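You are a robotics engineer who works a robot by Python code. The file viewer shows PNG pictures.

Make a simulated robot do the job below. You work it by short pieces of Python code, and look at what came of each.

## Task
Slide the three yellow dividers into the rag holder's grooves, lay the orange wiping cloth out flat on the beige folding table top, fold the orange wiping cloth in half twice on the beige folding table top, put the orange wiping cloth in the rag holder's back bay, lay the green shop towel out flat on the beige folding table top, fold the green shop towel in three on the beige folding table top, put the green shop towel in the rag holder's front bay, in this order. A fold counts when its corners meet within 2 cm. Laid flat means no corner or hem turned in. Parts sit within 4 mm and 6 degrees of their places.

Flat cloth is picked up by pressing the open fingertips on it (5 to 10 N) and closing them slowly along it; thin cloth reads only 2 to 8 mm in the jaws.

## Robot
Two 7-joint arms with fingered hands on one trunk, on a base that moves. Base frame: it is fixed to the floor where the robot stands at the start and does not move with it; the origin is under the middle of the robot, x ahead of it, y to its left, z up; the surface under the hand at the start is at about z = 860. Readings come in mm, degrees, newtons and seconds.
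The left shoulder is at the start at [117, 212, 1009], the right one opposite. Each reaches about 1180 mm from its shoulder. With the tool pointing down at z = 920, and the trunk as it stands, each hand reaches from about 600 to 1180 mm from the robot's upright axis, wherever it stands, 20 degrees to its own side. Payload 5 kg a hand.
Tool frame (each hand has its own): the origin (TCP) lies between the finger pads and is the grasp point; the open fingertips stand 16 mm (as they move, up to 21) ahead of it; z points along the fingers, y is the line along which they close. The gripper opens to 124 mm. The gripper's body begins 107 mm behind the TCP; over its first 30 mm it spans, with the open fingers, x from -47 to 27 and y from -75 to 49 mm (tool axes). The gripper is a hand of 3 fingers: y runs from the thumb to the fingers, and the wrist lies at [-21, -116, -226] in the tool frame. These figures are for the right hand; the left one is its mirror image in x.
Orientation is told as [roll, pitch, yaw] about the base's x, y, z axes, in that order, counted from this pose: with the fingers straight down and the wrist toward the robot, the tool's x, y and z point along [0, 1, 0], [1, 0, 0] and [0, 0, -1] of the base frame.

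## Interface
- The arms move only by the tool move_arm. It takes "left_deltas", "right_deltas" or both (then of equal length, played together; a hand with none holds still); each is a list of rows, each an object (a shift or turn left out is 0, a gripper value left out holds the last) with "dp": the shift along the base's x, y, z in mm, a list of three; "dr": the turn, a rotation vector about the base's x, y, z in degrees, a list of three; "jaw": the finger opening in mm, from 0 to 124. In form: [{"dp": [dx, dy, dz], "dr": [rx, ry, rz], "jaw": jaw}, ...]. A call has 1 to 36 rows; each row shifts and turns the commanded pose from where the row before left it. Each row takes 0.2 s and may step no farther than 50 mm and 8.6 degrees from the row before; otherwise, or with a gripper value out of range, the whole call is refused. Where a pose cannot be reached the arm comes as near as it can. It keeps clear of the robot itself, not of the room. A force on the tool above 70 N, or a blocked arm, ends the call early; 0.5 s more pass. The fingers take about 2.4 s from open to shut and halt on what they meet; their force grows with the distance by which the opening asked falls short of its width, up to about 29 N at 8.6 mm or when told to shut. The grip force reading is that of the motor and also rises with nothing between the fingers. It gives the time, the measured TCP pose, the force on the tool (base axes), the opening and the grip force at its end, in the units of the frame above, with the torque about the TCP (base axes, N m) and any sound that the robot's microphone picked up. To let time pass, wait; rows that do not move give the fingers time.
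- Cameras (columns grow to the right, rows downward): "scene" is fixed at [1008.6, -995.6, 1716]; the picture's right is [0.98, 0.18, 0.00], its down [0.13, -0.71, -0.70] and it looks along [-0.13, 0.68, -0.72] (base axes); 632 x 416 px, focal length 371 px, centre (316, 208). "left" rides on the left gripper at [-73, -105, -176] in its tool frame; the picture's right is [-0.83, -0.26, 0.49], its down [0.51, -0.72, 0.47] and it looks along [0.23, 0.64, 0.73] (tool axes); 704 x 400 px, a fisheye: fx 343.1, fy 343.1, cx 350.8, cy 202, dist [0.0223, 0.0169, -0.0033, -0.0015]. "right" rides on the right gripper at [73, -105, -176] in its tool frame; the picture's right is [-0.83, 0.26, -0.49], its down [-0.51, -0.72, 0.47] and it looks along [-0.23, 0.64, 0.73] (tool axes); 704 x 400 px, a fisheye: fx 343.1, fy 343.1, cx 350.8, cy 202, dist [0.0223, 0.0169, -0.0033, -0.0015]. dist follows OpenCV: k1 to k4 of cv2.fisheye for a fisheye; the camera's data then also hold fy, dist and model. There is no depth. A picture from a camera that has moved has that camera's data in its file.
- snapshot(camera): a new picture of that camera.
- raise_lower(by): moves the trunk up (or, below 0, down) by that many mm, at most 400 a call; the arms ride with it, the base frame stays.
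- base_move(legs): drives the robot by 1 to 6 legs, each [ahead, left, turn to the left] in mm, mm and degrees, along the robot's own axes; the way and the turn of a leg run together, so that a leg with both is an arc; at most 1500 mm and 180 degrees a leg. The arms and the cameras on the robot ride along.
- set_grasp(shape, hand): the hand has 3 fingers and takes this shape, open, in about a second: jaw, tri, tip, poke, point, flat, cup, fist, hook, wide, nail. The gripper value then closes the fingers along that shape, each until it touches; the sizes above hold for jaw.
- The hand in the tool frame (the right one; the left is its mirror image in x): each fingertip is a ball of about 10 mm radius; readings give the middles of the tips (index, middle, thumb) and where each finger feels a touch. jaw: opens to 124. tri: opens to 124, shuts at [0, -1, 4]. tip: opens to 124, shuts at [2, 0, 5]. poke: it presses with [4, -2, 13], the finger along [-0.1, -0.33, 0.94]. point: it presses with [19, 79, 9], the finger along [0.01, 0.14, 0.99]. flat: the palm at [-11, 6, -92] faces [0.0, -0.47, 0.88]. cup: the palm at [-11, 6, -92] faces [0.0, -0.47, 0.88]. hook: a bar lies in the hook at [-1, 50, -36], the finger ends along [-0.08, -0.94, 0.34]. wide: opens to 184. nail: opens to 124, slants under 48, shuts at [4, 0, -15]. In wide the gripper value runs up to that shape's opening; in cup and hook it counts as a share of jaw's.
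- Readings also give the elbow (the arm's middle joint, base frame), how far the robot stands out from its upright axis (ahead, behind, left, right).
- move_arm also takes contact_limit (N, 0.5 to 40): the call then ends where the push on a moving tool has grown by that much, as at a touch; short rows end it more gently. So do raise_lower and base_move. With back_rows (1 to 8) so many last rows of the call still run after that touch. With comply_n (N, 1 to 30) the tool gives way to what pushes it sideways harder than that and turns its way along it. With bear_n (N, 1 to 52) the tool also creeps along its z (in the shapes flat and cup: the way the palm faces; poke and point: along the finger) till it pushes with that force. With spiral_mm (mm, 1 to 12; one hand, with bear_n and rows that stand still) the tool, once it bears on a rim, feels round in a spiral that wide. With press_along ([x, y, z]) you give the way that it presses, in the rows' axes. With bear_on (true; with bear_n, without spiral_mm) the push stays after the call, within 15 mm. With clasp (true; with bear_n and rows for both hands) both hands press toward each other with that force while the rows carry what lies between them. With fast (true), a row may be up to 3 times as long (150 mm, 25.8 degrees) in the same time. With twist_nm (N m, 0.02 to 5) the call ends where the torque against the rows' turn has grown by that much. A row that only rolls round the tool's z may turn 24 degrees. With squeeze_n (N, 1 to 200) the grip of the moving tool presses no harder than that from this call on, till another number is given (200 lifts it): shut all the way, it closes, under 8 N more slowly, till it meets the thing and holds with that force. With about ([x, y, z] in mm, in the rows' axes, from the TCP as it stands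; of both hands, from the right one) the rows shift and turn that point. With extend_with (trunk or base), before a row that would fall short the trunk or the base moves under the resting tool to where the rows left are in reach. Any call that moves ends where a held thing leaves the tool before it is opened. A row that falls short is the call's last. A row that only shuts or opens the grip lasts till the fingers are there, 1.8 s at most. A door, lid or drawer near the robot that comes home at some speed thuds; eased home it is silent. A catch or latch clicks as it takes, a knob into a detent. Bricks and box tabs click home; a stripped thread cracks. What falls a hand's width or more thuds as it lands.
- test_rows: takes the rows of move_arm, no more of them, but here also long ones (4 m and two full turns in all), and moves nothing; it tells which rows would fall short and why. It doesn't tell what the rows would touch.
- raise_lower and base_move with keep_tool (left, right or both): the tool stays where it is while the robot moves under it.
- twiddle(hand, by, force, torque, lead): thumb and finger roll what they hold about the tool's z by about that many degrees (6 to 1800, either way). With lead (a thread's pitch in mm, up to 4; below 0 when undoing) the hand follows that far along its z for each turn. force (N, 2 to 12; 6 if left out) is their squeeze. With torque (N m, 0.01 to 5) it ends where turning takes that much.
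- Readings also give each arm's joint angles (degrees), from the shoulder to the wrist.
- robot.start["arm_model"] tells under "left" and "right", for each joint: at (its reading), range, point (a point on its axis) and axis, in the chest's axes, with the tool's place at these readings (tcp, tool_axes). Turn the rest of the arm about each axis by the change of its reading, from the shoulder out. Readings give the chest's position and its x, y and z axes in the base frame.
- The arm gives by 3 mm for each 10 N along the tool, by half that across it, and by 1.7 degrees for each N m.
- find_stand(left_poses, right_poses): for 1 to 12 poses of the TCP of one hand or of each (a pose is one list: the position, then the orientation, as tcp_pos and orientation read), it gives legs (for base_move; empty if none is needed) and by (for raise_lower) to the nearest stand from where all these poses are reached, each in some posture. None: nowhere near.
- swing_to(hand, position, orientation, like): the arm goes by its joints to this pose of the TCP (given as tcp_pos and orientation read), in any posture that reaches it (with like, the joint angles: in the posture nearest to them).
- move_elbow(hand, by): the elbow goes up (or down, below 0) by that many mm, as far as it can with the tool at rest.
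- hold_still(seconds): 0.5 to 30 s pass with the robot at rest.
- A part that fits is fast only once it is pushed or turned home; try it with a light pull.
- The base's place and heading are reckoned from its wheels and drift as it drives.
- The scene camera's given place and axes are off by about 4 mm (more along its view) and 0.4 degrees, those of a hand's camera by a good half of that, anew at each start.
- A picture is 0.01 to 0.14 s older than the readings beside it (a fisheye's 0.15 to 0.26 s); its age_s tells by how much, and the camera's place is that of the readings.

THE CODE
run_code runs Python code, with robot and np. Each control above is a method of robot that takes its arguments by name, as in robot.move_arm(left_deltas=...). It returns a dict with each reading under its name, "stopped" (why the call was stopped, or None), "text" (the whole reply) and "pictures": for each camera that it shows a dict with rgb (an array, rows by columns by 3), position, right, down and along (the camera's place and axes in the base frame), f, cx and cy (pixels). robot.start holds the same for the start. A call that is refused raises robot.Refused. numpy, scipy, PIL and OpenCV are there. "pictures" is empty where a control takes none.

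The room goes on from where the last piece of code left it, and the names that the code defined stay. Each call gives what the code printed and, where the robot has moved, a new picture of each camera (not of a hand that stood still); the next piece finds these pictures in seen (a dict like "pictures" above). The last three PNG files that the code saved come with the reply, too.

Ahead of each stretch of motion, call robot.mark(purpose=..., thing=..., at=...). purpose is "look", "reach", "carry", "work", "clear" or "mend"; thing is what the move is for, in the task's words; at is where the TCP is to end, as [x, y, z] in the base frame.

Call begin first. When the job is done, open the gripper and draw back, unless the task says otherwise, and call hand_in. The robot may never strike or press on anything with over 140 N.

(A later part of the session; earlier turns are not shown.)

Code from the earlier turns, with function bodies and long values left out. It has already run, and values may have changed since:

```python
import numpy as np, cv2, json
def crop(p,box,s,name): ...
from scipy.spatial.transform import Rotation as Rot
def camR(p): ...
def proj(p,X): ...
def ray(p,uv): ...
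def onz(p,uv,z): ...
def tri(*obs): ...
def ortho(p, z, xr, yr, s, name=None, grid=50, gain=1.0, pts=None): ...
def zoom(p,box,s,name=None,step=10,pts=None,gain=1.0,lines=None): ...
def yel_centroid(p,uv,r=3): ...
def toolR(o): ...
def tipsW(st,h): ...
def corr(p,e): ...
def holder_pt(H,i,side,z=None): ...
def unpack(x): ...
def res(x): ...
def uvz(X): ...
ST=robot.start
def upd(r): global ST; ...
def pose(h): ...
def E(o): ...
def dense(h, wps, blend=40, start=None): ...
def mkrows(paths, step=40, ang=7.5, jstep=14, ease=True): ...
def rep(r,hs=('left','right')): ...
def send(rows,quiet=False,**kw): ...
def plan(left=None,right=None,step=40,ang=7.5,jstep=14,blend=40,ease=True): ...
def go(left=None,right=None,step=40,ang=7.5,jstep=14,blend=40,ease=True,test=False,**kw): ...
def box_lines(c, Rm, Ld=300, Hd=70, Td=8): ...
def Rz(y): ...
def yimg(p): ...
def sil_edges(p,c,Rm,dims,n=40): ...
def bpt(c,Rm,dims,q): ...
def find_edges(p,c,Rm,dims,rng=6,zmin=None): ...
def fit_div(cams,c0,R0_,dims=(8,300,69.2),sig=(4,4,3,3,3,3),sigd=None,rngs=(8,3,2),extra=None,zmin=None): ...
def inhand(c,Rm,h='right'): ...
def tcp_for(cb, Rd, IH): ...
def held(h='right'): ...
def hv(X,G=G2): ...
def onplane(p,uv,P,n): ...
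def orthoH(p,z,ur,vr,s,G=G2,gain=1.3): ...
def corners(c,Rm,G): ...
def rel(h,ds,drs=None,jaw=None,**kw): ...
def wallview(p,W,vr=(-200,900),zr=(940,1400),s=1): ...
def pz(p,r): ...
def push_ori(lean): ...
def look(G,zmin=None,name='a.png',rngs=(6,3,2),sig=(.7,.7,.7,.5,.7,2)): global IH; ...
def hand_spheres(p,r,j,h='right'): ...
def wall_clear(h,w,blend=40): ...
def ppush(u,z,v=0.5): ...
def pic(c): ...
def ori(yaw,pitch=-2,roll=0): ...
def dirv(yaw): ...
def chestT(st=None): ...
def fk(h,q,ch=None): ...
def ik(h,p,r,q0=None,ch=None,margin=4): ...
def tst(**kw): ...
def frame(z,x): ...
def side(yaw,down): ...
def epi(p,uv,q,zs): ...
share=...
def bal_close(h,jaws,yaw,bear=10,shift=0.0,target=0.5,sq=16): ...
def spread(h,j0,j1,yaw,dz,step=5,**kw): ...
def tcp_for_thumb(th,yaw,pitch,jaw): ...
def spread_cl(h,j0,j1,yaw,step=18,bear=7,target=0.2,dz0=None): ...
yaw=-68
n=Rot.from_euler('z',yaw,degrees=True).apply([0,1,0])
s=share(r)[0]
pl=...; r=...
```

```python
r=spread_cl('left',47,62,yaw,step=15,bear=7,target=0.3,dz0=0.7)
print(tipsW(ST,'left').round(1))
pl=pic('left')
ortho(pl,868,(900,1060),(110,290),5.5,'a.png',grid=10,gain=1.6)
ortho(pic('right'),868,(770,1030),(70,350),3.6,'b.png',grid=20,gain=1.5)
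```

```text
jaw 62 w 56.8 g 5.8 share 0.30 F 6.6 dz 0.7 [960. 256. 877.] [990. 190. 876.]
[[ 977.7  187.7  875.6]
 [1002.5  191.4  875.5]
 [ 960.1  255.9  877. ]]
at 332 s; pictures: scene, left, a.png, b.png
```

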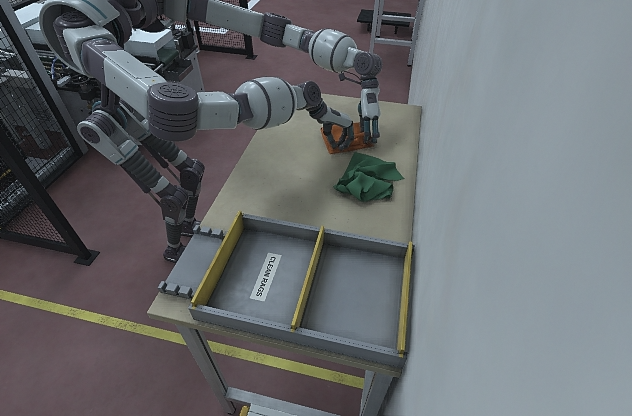

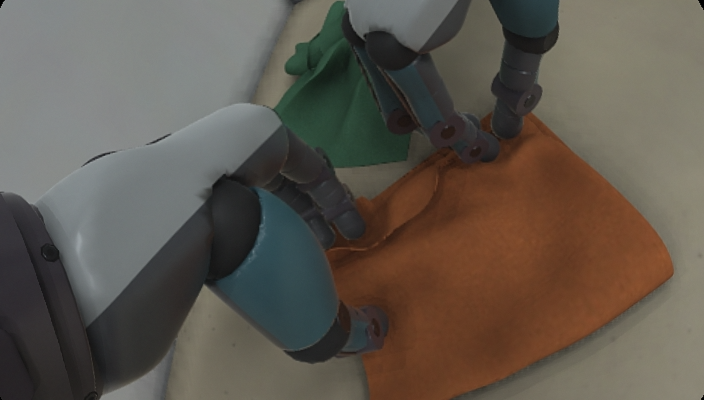

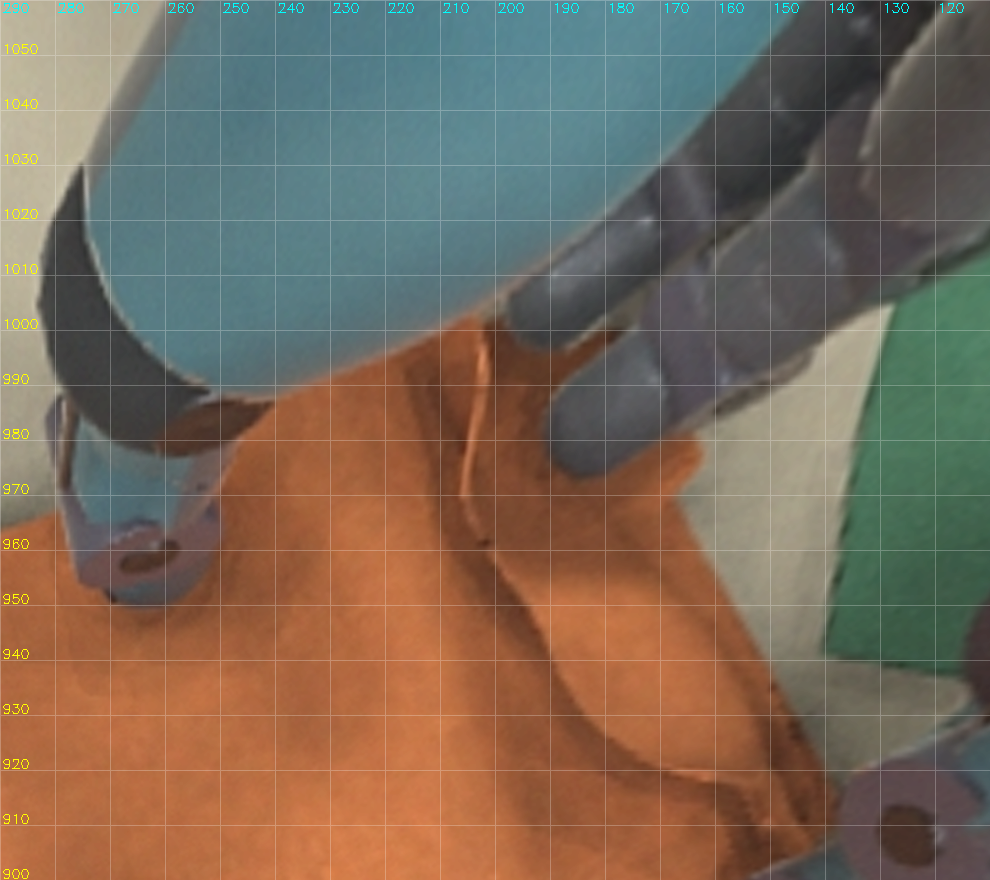

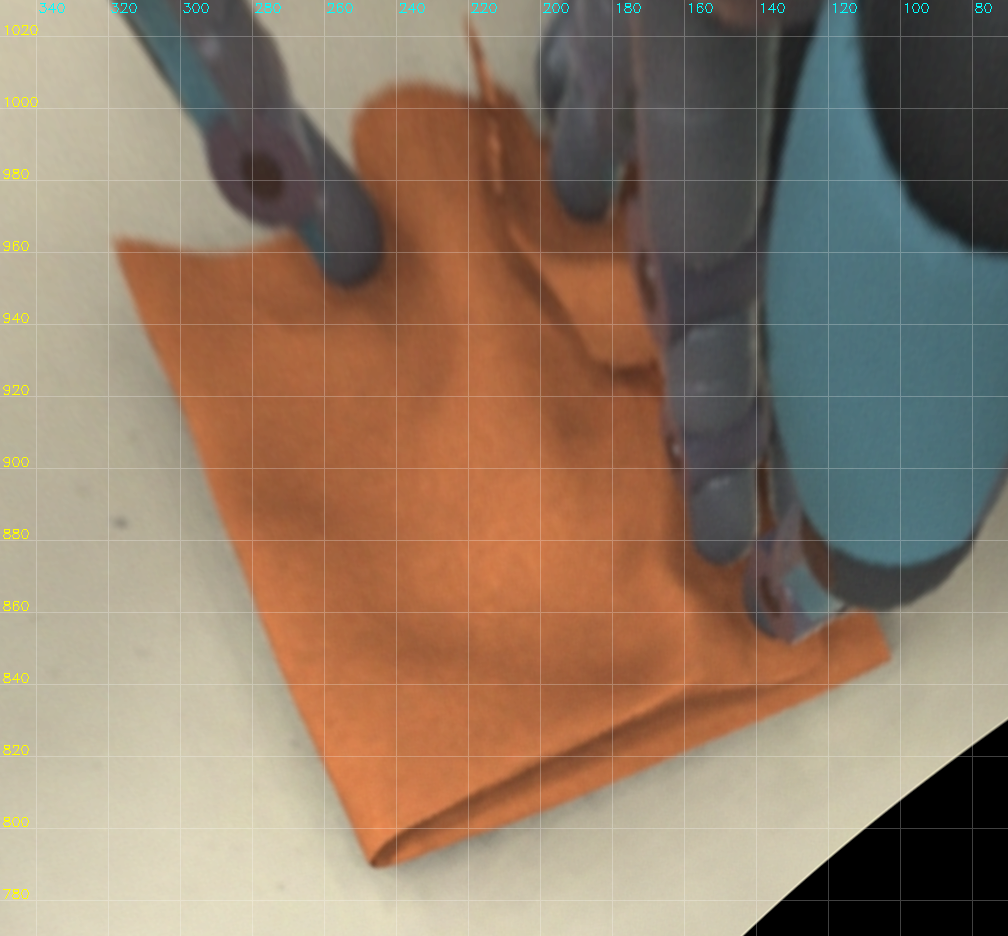

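```python
pr=pic('right'); ps=pic('scene')
zoom(pr,(230,40,420,230),5,'a.png',gain=1.6)
zoom(pl,(300,140,520,360),4.4,'b.png',gain=1.8)
zoom(ps,(315,105,395,165),12,'c.png',gain=1.4)
```

```text
at 332 s; pictures: a.png, b.png, c.png
```

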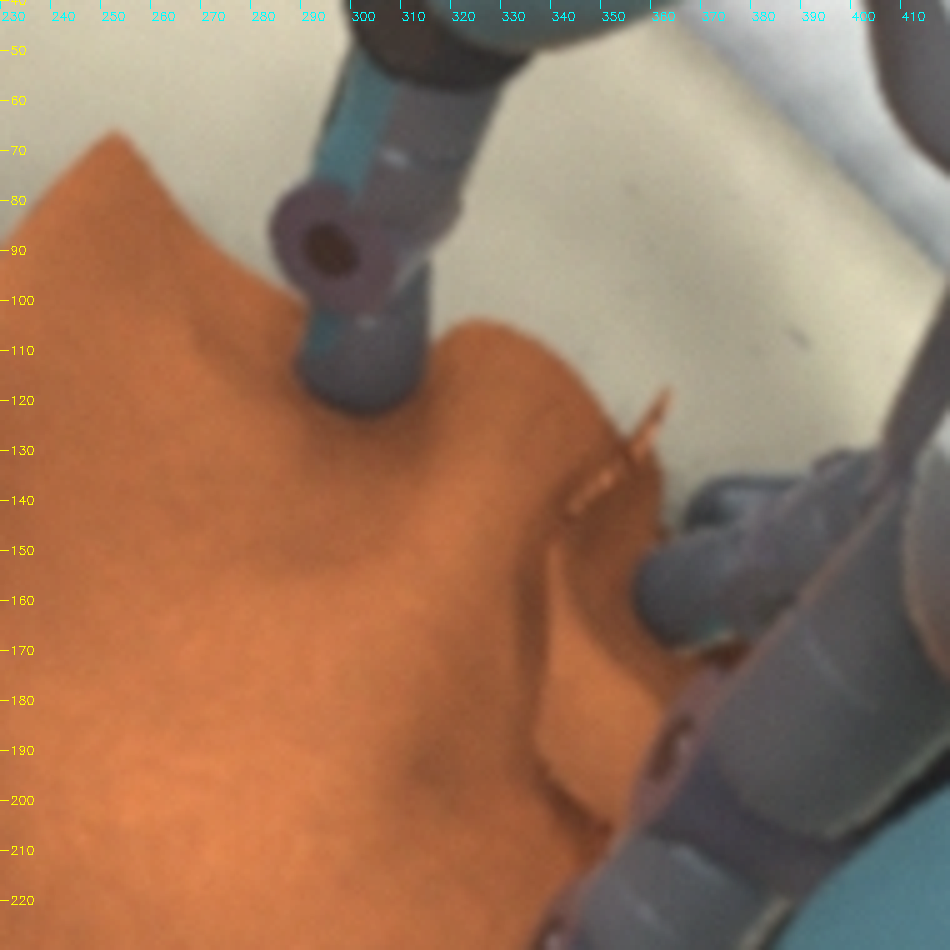

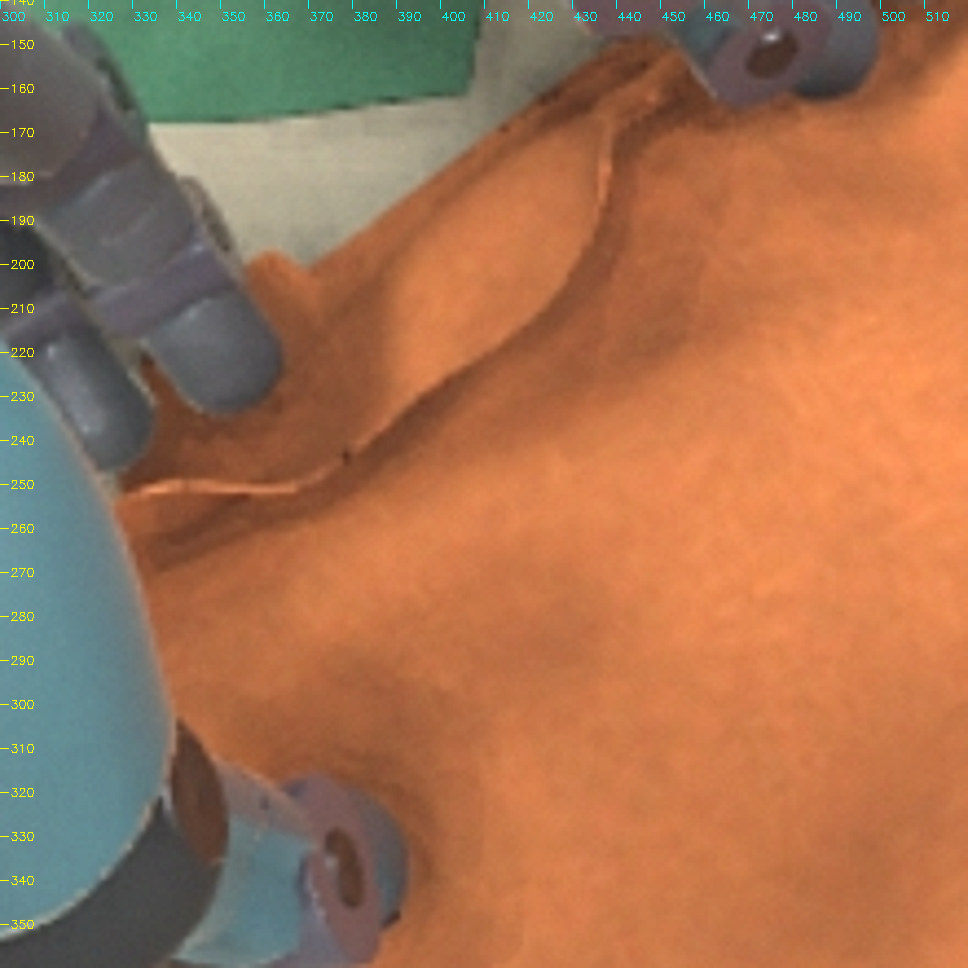

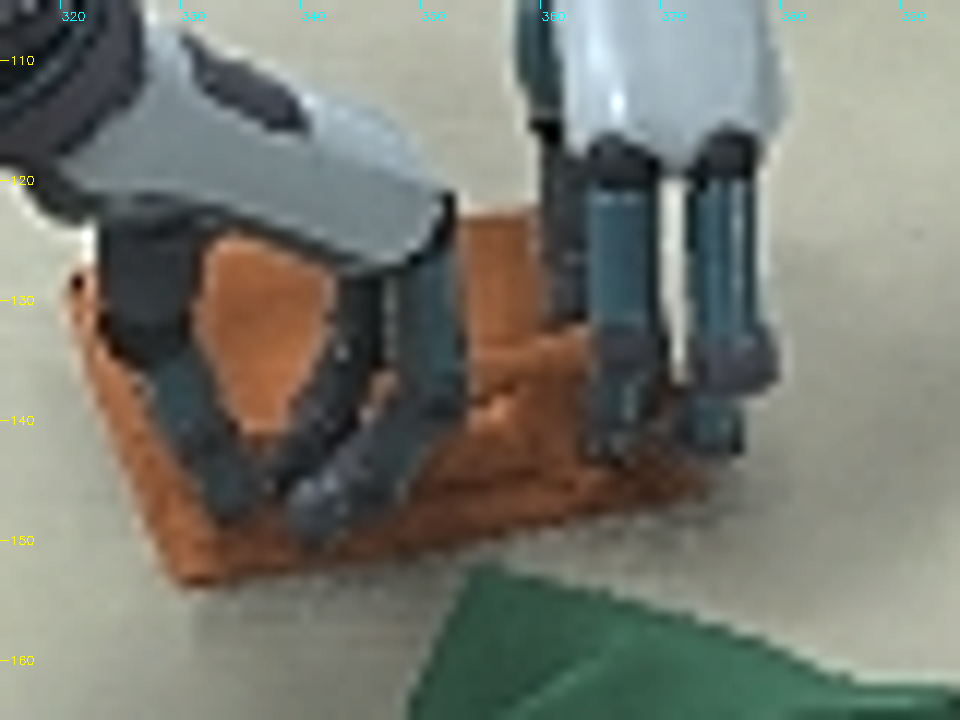

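```python
a=Rot.from_euler('z',yaw,degrees=True).apply([1,0,0])
print(pose('left')[0],ST['left_orientation'],ST['left_width'])
ds=[(-a*3.6).tolist()]*3+[[0,0,0]]+[[0,0,2.2]]+[[0,0,0]]*2
drs=[(n*0.5).tolist(),[0,0,0],[0,0,0],[0,0,0],(n*2.6).tolist(),[0,0,0],[0,0,0]]
r=rel('left',ds,drs=drs,jaw=[67,73,79,79,79,79,79],bear_n=5)
print(tipsW(ST,'left').round(1),share(r))
pr=pic('right'); pl=pic('left')
zoom(pr,(210,40,420,230),4.6,'a.png',gain=1.6)
zoom(pl,(300,140,520,360),4.4,'b.png',gain=1.8)
```

```text
[972.8 223.8 880. ] [0.1, -0.2, -68.1] 56.8
left [967.4, 232.3, 880.4] [-0.1, 2.3, -68.2] F [-0.4, -1.1, 5.1] T [-0.17, -0.03, -0.03] w 54.1 g 5.5
  | left joints allow a turn about the tool's z of: [30.0, -150.0]
[[973.4 194.7 873.9]
 [995.9 204.  875.5]
 [955.2 260.9 878.4]] (np.float64(0.9958897505791525), np.float64(68.25300175476772), np.float64(4.37))
at 334 s; pictures: scene, left, a.png, b.png
```

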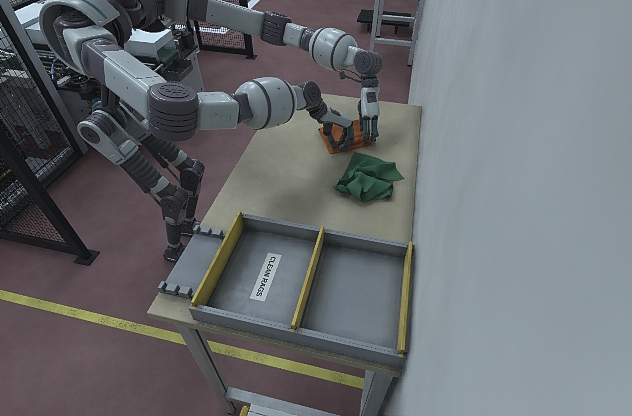

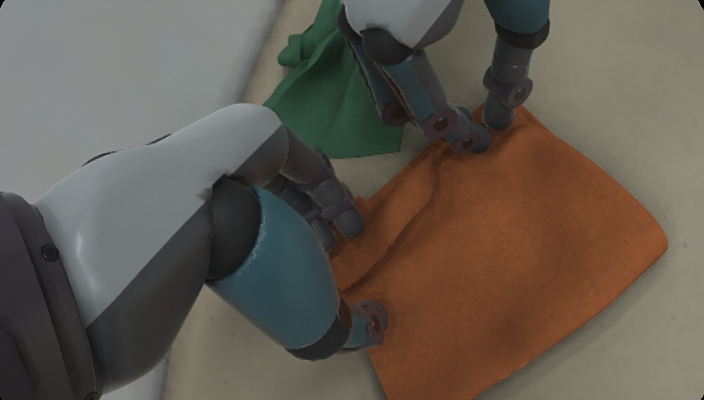

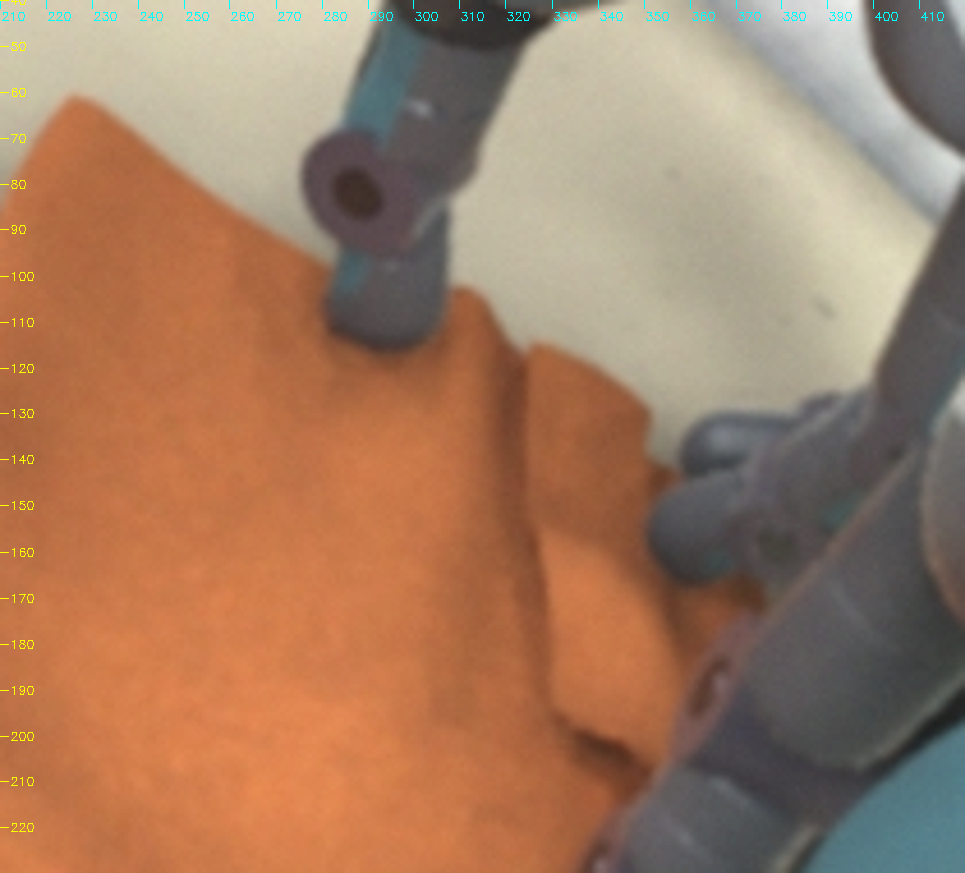

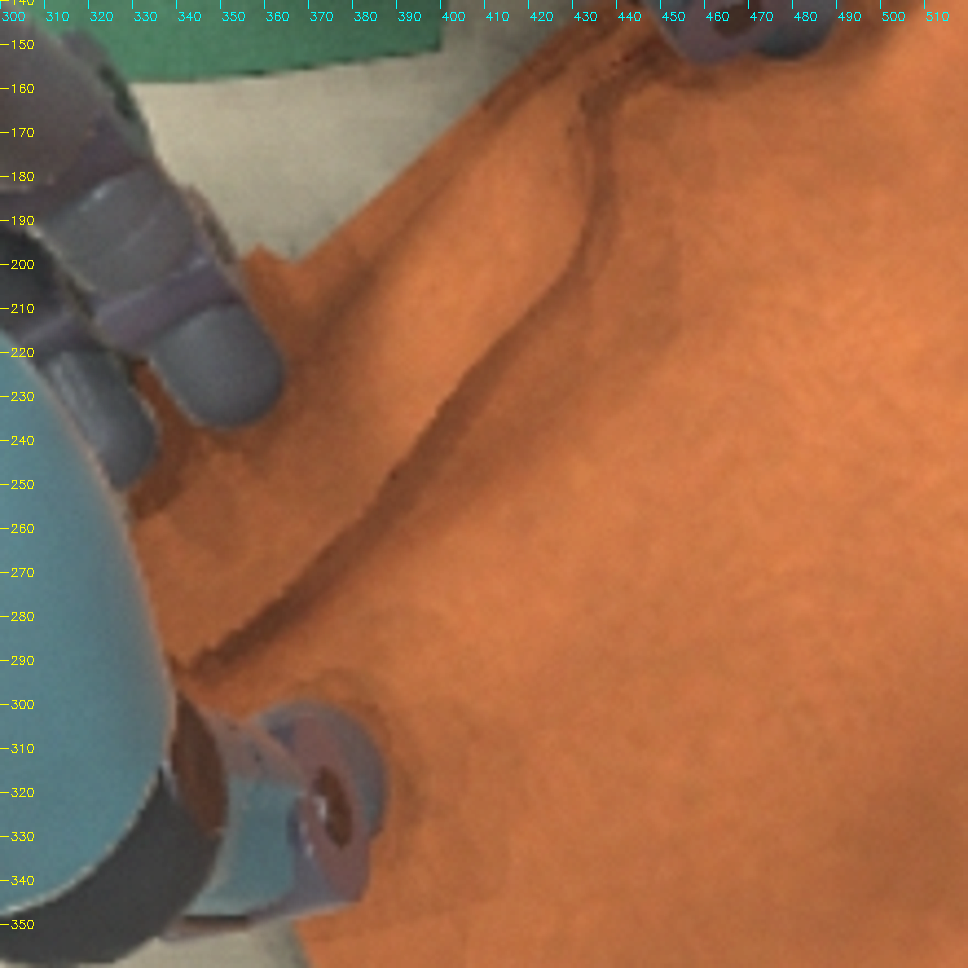

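```python
r=upd(robot.hold_still(seconds=0.6)); print(r['text'][:700])
print(tipsW(ST,'left').round(1))
pr=pic('right'); pl=pic('left')
zoom(pr,(210,40,420,230),4.6,'a.png',gain=1.6)
ortho(pl,870,(900,1060),(110,290),5.5,'b.png',grid=10,gain=1.6)
```

```text
clock: 334.4
left_tcp_pos: [967.4, 232.7, 880.2]
left_orientation: [-0.1, 2.4, -68.2]
left_force: [0.2, -2.3, 3.0]
left_mean force: [-0.39, -1.45, 4.57]
left_ft_torque: [-0.21, -0.01, -0.02]
left_width: 44.9
left_grasp_force: 0.8
left_shape: jaw
left_fingertips: [[-8.7, 33.8, 5.2], [16.6, 29.7, 5.1], [0.2, -32.1, 3.2]]
left_joint angles: [97.3, 17.5, -70.9, 50.5, 91.9, -62.9, -44.2]
left_elbow: [552.4, 530.7, 1126.7]
right_tcp_pos: [877.2, 140.5, 879.8]
right_orientation: [-0.2, -2.2, 19.9]
right_force: [0.8, 1.1, 4.4]
right_mean force: [0.49, 1.03, 4.72]
right_still pressing with: 5
right_ft_torque: [0.02, -0.01, 0.01]
right_width: 4.5
right_grasp_force: 0.7
right_shape: jaw
right_fingertip
[[971.8 198.3 873.6]
 [993.7 211.5 873.8]
 [955.6 262.7 878.3]]
at 334 s; pictures: scene, left, a.png, b.png
```

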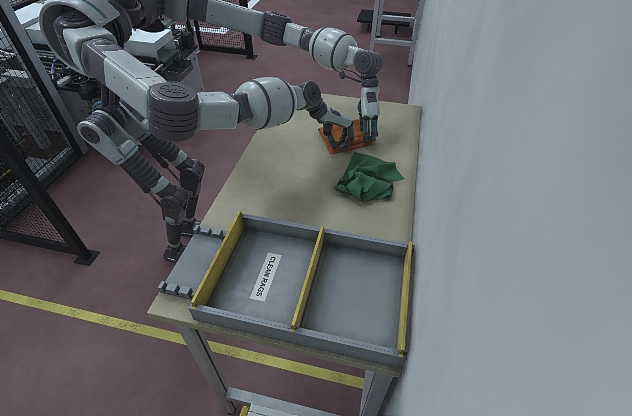

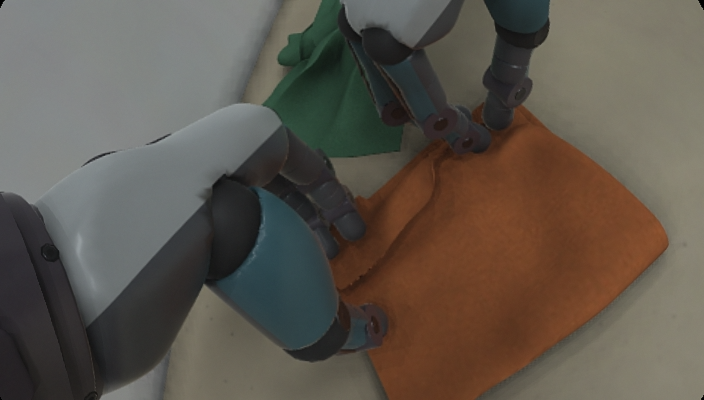

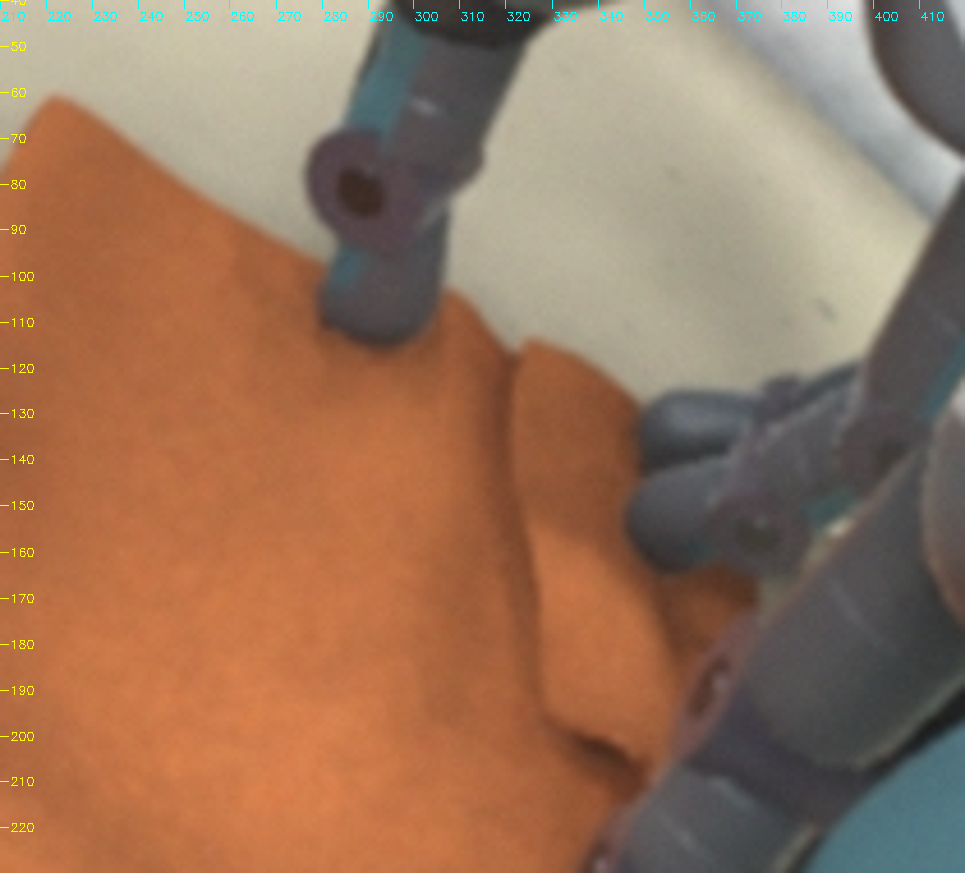

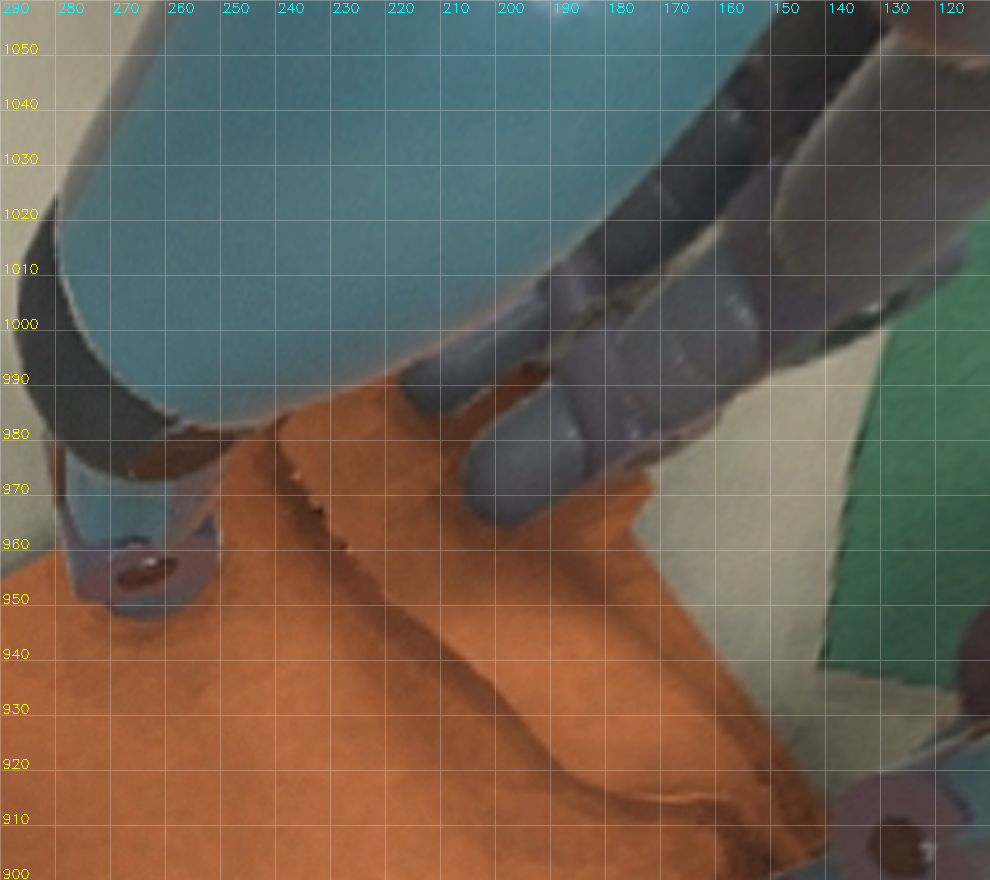

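```python
zoom(pl,(320,180,440,320),7,'a.png',gain=1.9)
zoom(pr,(290,90,380,220),7.5,'b.png',gain=1.7)
hemR=np.array([(324,114),(322,122),(321,135),(323,148),(326,158),(327,170),(327.5,185),(329,196)],float)
for uv in [(345,287),(355,281),(365,273),(375,263),(385,253),(400,235),(415,218)]:
    best=None
    for z in np.arange(864,905,0.5):
        P=onz(pl,uv,z); q=np.array(proj(pr,P))[:2]
        # distance to polyline
        d=min(np.linalg.norm(q-(A+np.clip((q-A)@(B-A)/((B-A)@(B-A)),0,1)*(B-A))) for A,B in zip(hemR[:-1],hemR[1:]))
        if best is None or d<best[0]: best=(round(d,1),P.round(1),q.round(0))
    print(uv,best)
print(proj(pr,tipsW(ST,'left')[2]),proj(pl,tipsW(ST,'left')[2]))
```

```text
(345, 287) (np.float64(0.6), array([973.3, 240.2, 878. ]), array([325., 114.]))
(355, 281) (np.float64(0.1), array([966.5, 236.9, 878. ]), array([323., 119.]))
(365, 273) (np.float64(0.0), array([959.8, 232.4, 878. ]), array([322., 126.]))
(375, 263) (np.float64(0.0), array([950.8, 228.6, 883. ]), array([321., 128.]))
(385, 253) (np.float64(0.0), array([949.7, 218.3, 871. ]), array([323., 147.]))
(400, 235) (np.float64(0.0), array([934.9, 213.2, 883. ]), array([324., 150.]))
(415, 218) (np.float64(0.0), array([920.7, 210.9, 896.5]), array([323., 148.]))
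[293.72 101.87] [369.21 321.64]
at 334 s; pictures: a.png, b.png
```

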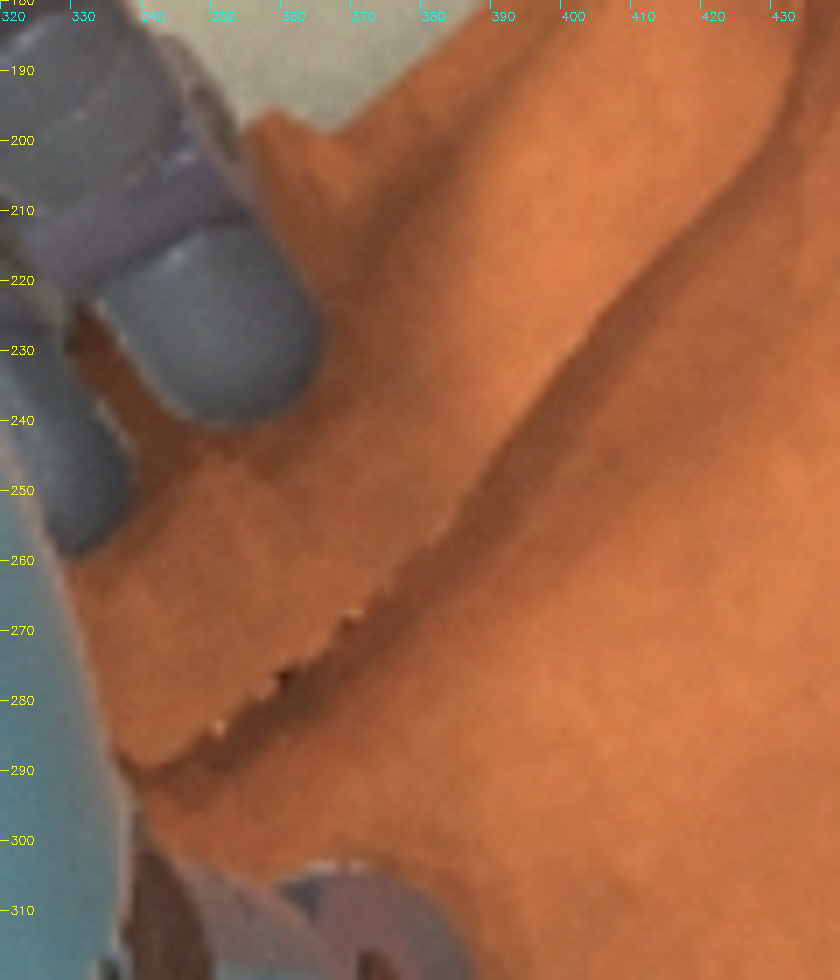

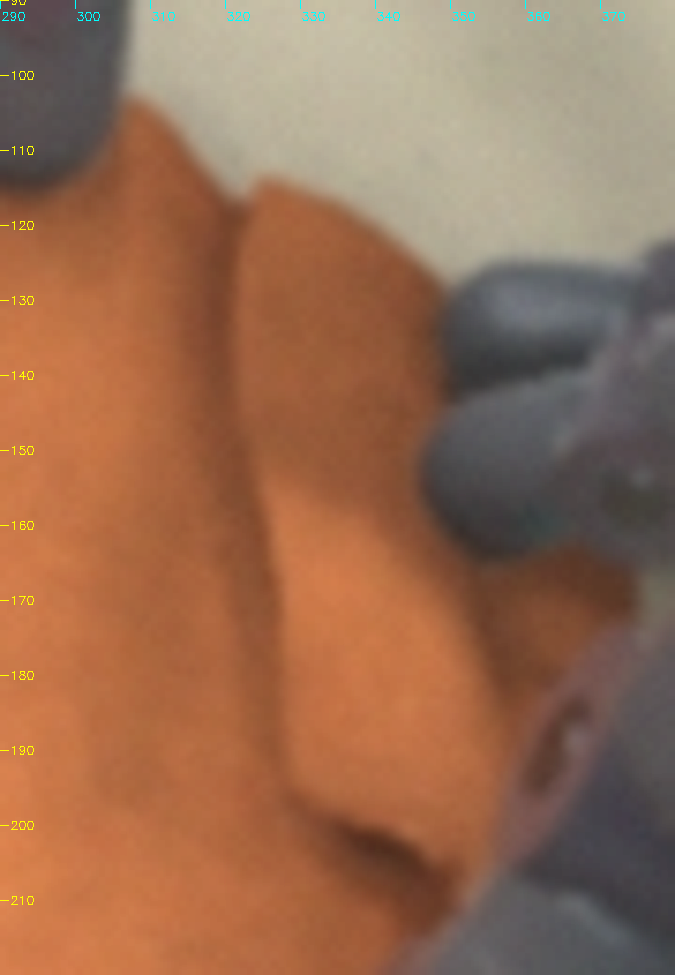

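```python
P,Rr=pose('left'); yaw=-57
n=Rot.from_euler('z',yaw,degrees=True).apply([0,1,0]); a=Rot.from_euler('z',yaw,degrees=True).apply([1,0,0])
WL=[(P+[1,-2,18],ori(-66,1),47),(np.array([955,240,906.]),ori(-60,0),32),(np.array([946,243,899.]),ori(yaw,-0.5),26)]
rows=plan(left=WL,step=16,blend=10)
k=len(rows['left_deltas']); rows['right_deltas']=[{'dp':[0,0,0.4]}]+[{'dp':[0,0,0]}]*(k-1)
r=robot.test_rows(**rows); print(k,r['text'][:100])
robot.mark(purpose='mend',thing='orange wiping cloth',at=[946,243,880])
r=send(rows); print('still' in r['text'])
print(tipsW(ST,'left').round(1))
pr=pic('right'); pl=pic('left')
ortho(pr,870,(770,1030),(70,360),3.5,'a.png',grid=20,gain=1.5)
ortho(pl,870,(880,1040),(130,310),5.5,'b.png',grid=10,gain=1.6)
```

```text
6 every row is in reach
left fingertips at the last pose, as now bent (base frame): [[959.0, 210.0, 89
left [946.4, 244.4, 897.2] [0.2, -0.1, -57.1] F [-0.3, 0.3, 0.0] T [-0.04, 0.0, 0.02] w 28.8 g 0.3
right [877.3, 141.0, 879.7] [-0.2, -2.2, 19.9] F [0.2, -1.4, 5.0] T [0.01, 0.07, 0.0] w 4.5 g 1.0
  | left joints allow a turn about the tool's z of: [50.0, -160.0] / right joints allow a turn about the tool's z of: [90.0, -20.0]
False
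[[952.2 220.2 892.9]
 [971.8 234.  892.3]
 [932.7 265.6 893.9]]
at 336 s; pictures: scene, left, a.png, b.png
```

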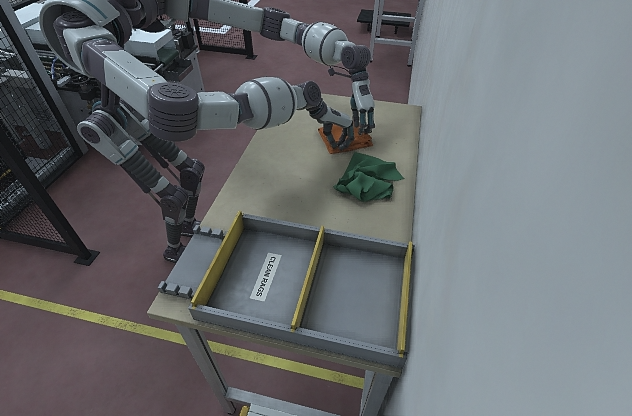

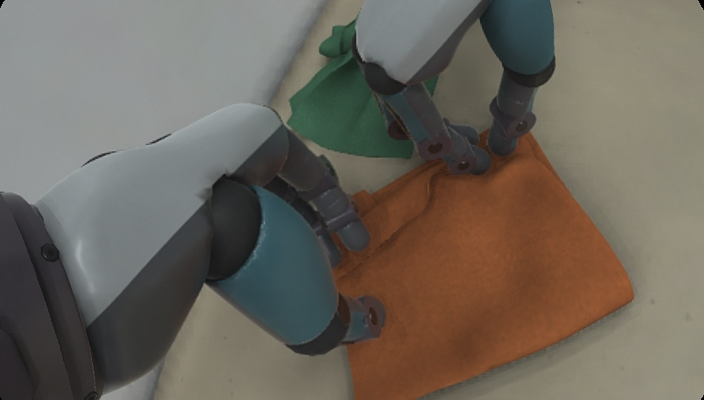

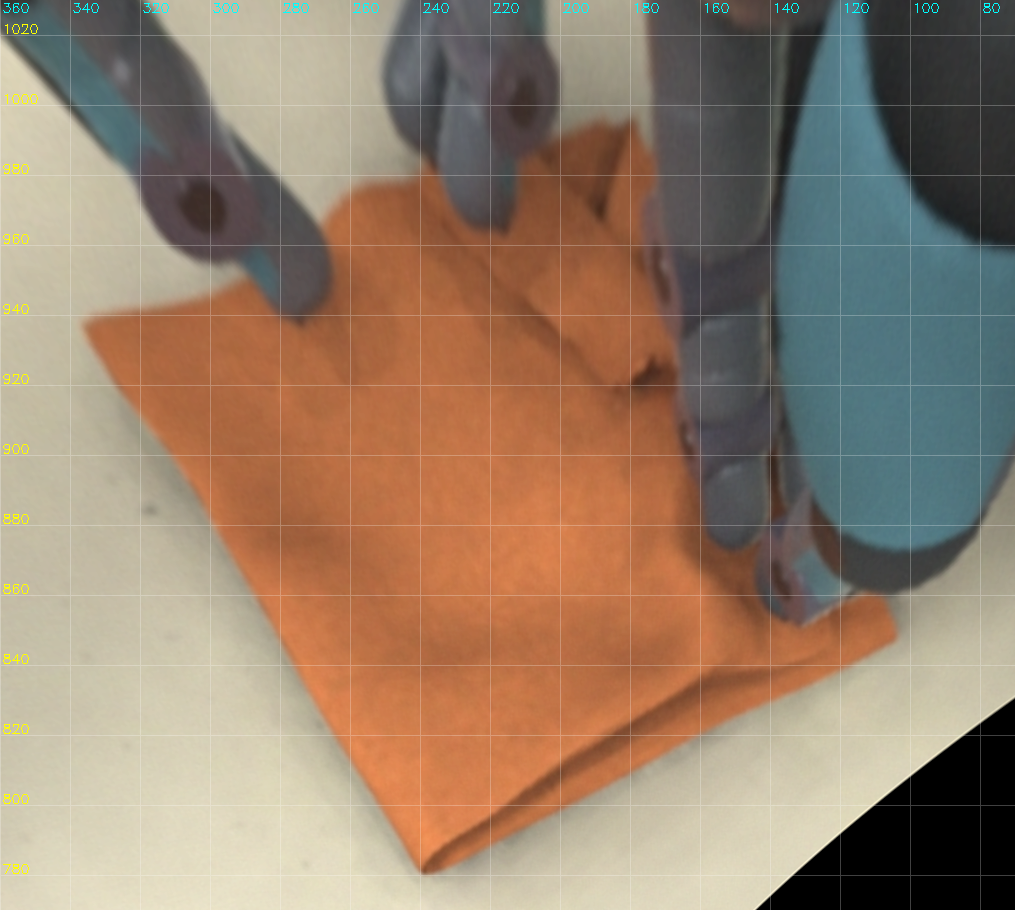

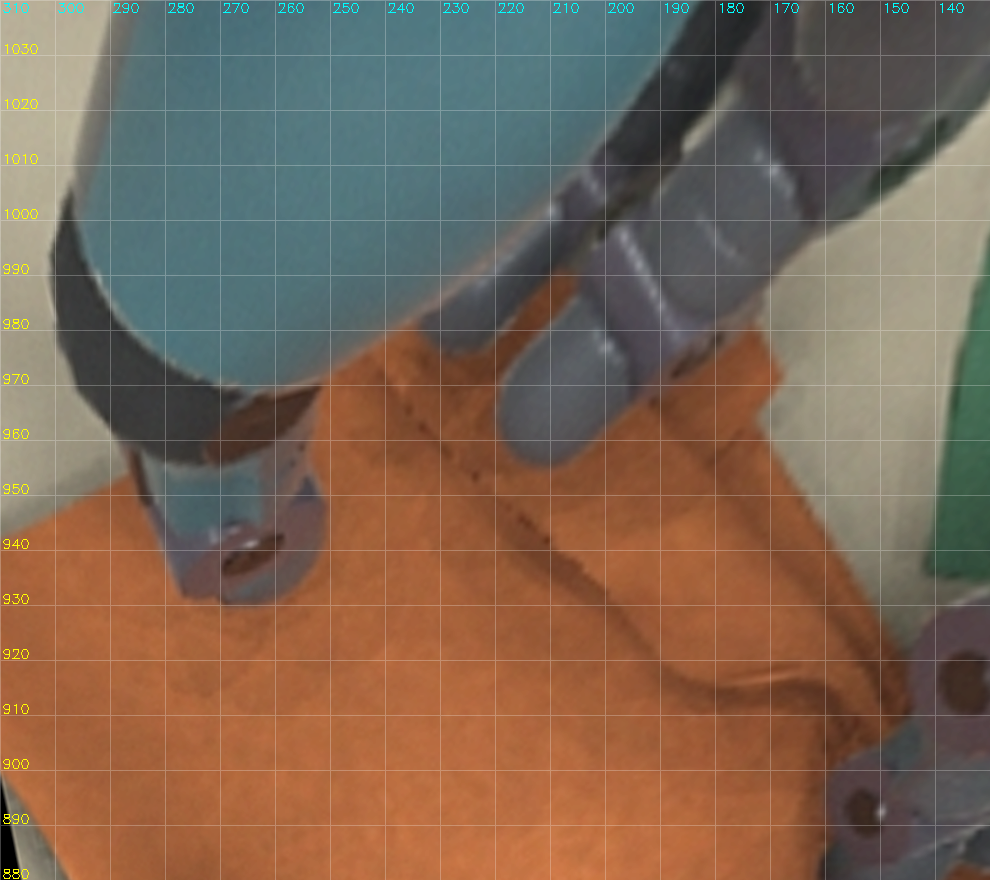

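```python
r=rel('left',[(a*2+[0,0,-6]).tolist(),(a*1+[0,0,-6]).tolist(),[0,0,-3],[0,0,0],[0,0,0],[0,0,0]],drs=[(n*-0.7).tolist()]+[[0,0,0]]*5,bear_n=7)
print(tipsW(ST,'left').round(1),share(r))
pr=pic('right'); pl=pic('left')
zoom(pr,(240,70,420,230),5,'a.png',gain=1.6)
ortho(pl,866,(880,1040),(130,310),5.5,'b.png',grid=10,gain=1.6)
```

```text
left [948.1, 238.9, 879.8] [0.3, -0.6, -56.7] F [0.6, 1.5, 7.8] T [0.01, 0.0, 0.01] w 23.2 g 0.0
  | left joints allow a turn about the tool's z of: [50.0, -160.0]
[[952.6 215.6 875.1]
 [972.4 228.6 875.3]
 [935.  259.1 875.5]] (np.float64(0.5482521369187529), np.float64(46.0827454190223), np.float64(9.22))
at 338 s; pictures: scene, left, a.png, b.png
```

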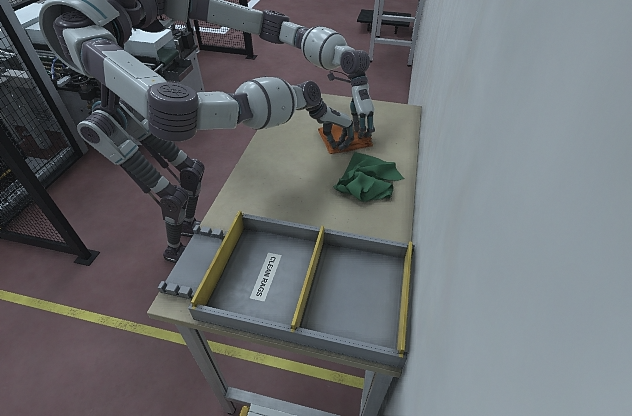

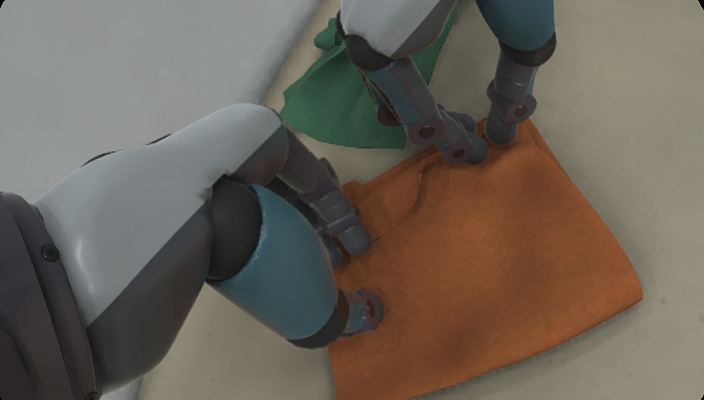

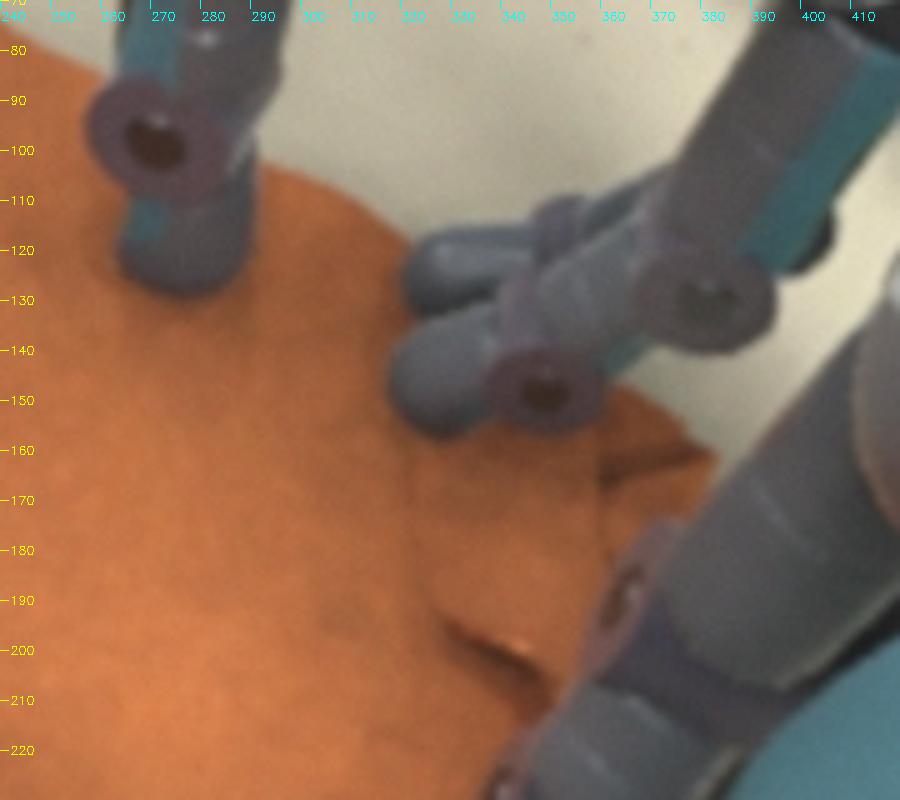

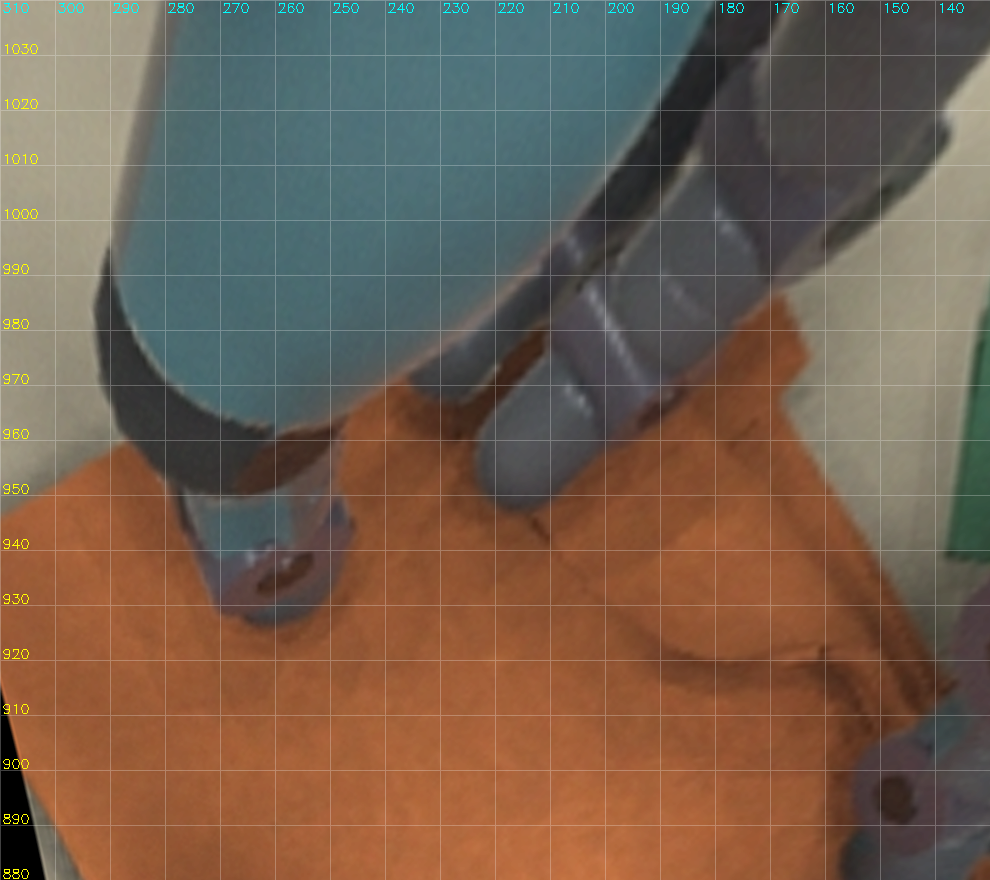

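```python
def spread2(h,j0,j1,yaw,dz,bear=7,per=5.5):
    n=Rot.from_euler('z',yaw,degrees=True).apply([0,1,0]); a=Rot.from_euler('z',yaw,degrees=True).apply([1,0,0])
    k=max(2,int(round((j1-j0)/per))); js=np.linspace(j0,j1,k+1)[1:]
    pt=[np.degrees(np.arcsin(-dz/(x+20))) for x in js]; dps=np.diff([ST[h+'_orientation'][1]]+pt)
    r=rel(h,[(a*(j1-j0)/k/2).tolist()]*k+[[0,0,0]]*2,drs=[(n*x).tolist() for x in dps]+[[0,0,0]]*2,jaw=list(js)+[j1]*2,bear_n=bear,quiet=True)
    s,sp,F=share(r,h); T=tipsW(ST,h)
    print('jaw',j1,'w',r[h+'_width'],'g',r[h+'_grasp_force'],'share %.2f F %.1f dz %.1f'%(s,F,dz),T.round(0).tolist())
    return r
r=spread2('left',25,50,yaw,1.0)
pr=pic('right'); pl=pic('left')
zoom(pr,(240,70,420,230),5,'a.png',gain=1.6)
ortho(pl,866,(880,1040),(130,310),5.5,'b.png',grid=10,gain=1.6)
```

```text
jaw 50 w 41.7 g 16.1 share 0.79 F 5.6 dz 1.0 [[961.0, 207.0, 876.0], [985.0, 211.0, 875.0], [947.0, 241.0, 878.0]]
at 340 s; pictures: scene, left, a.png, b.png
```

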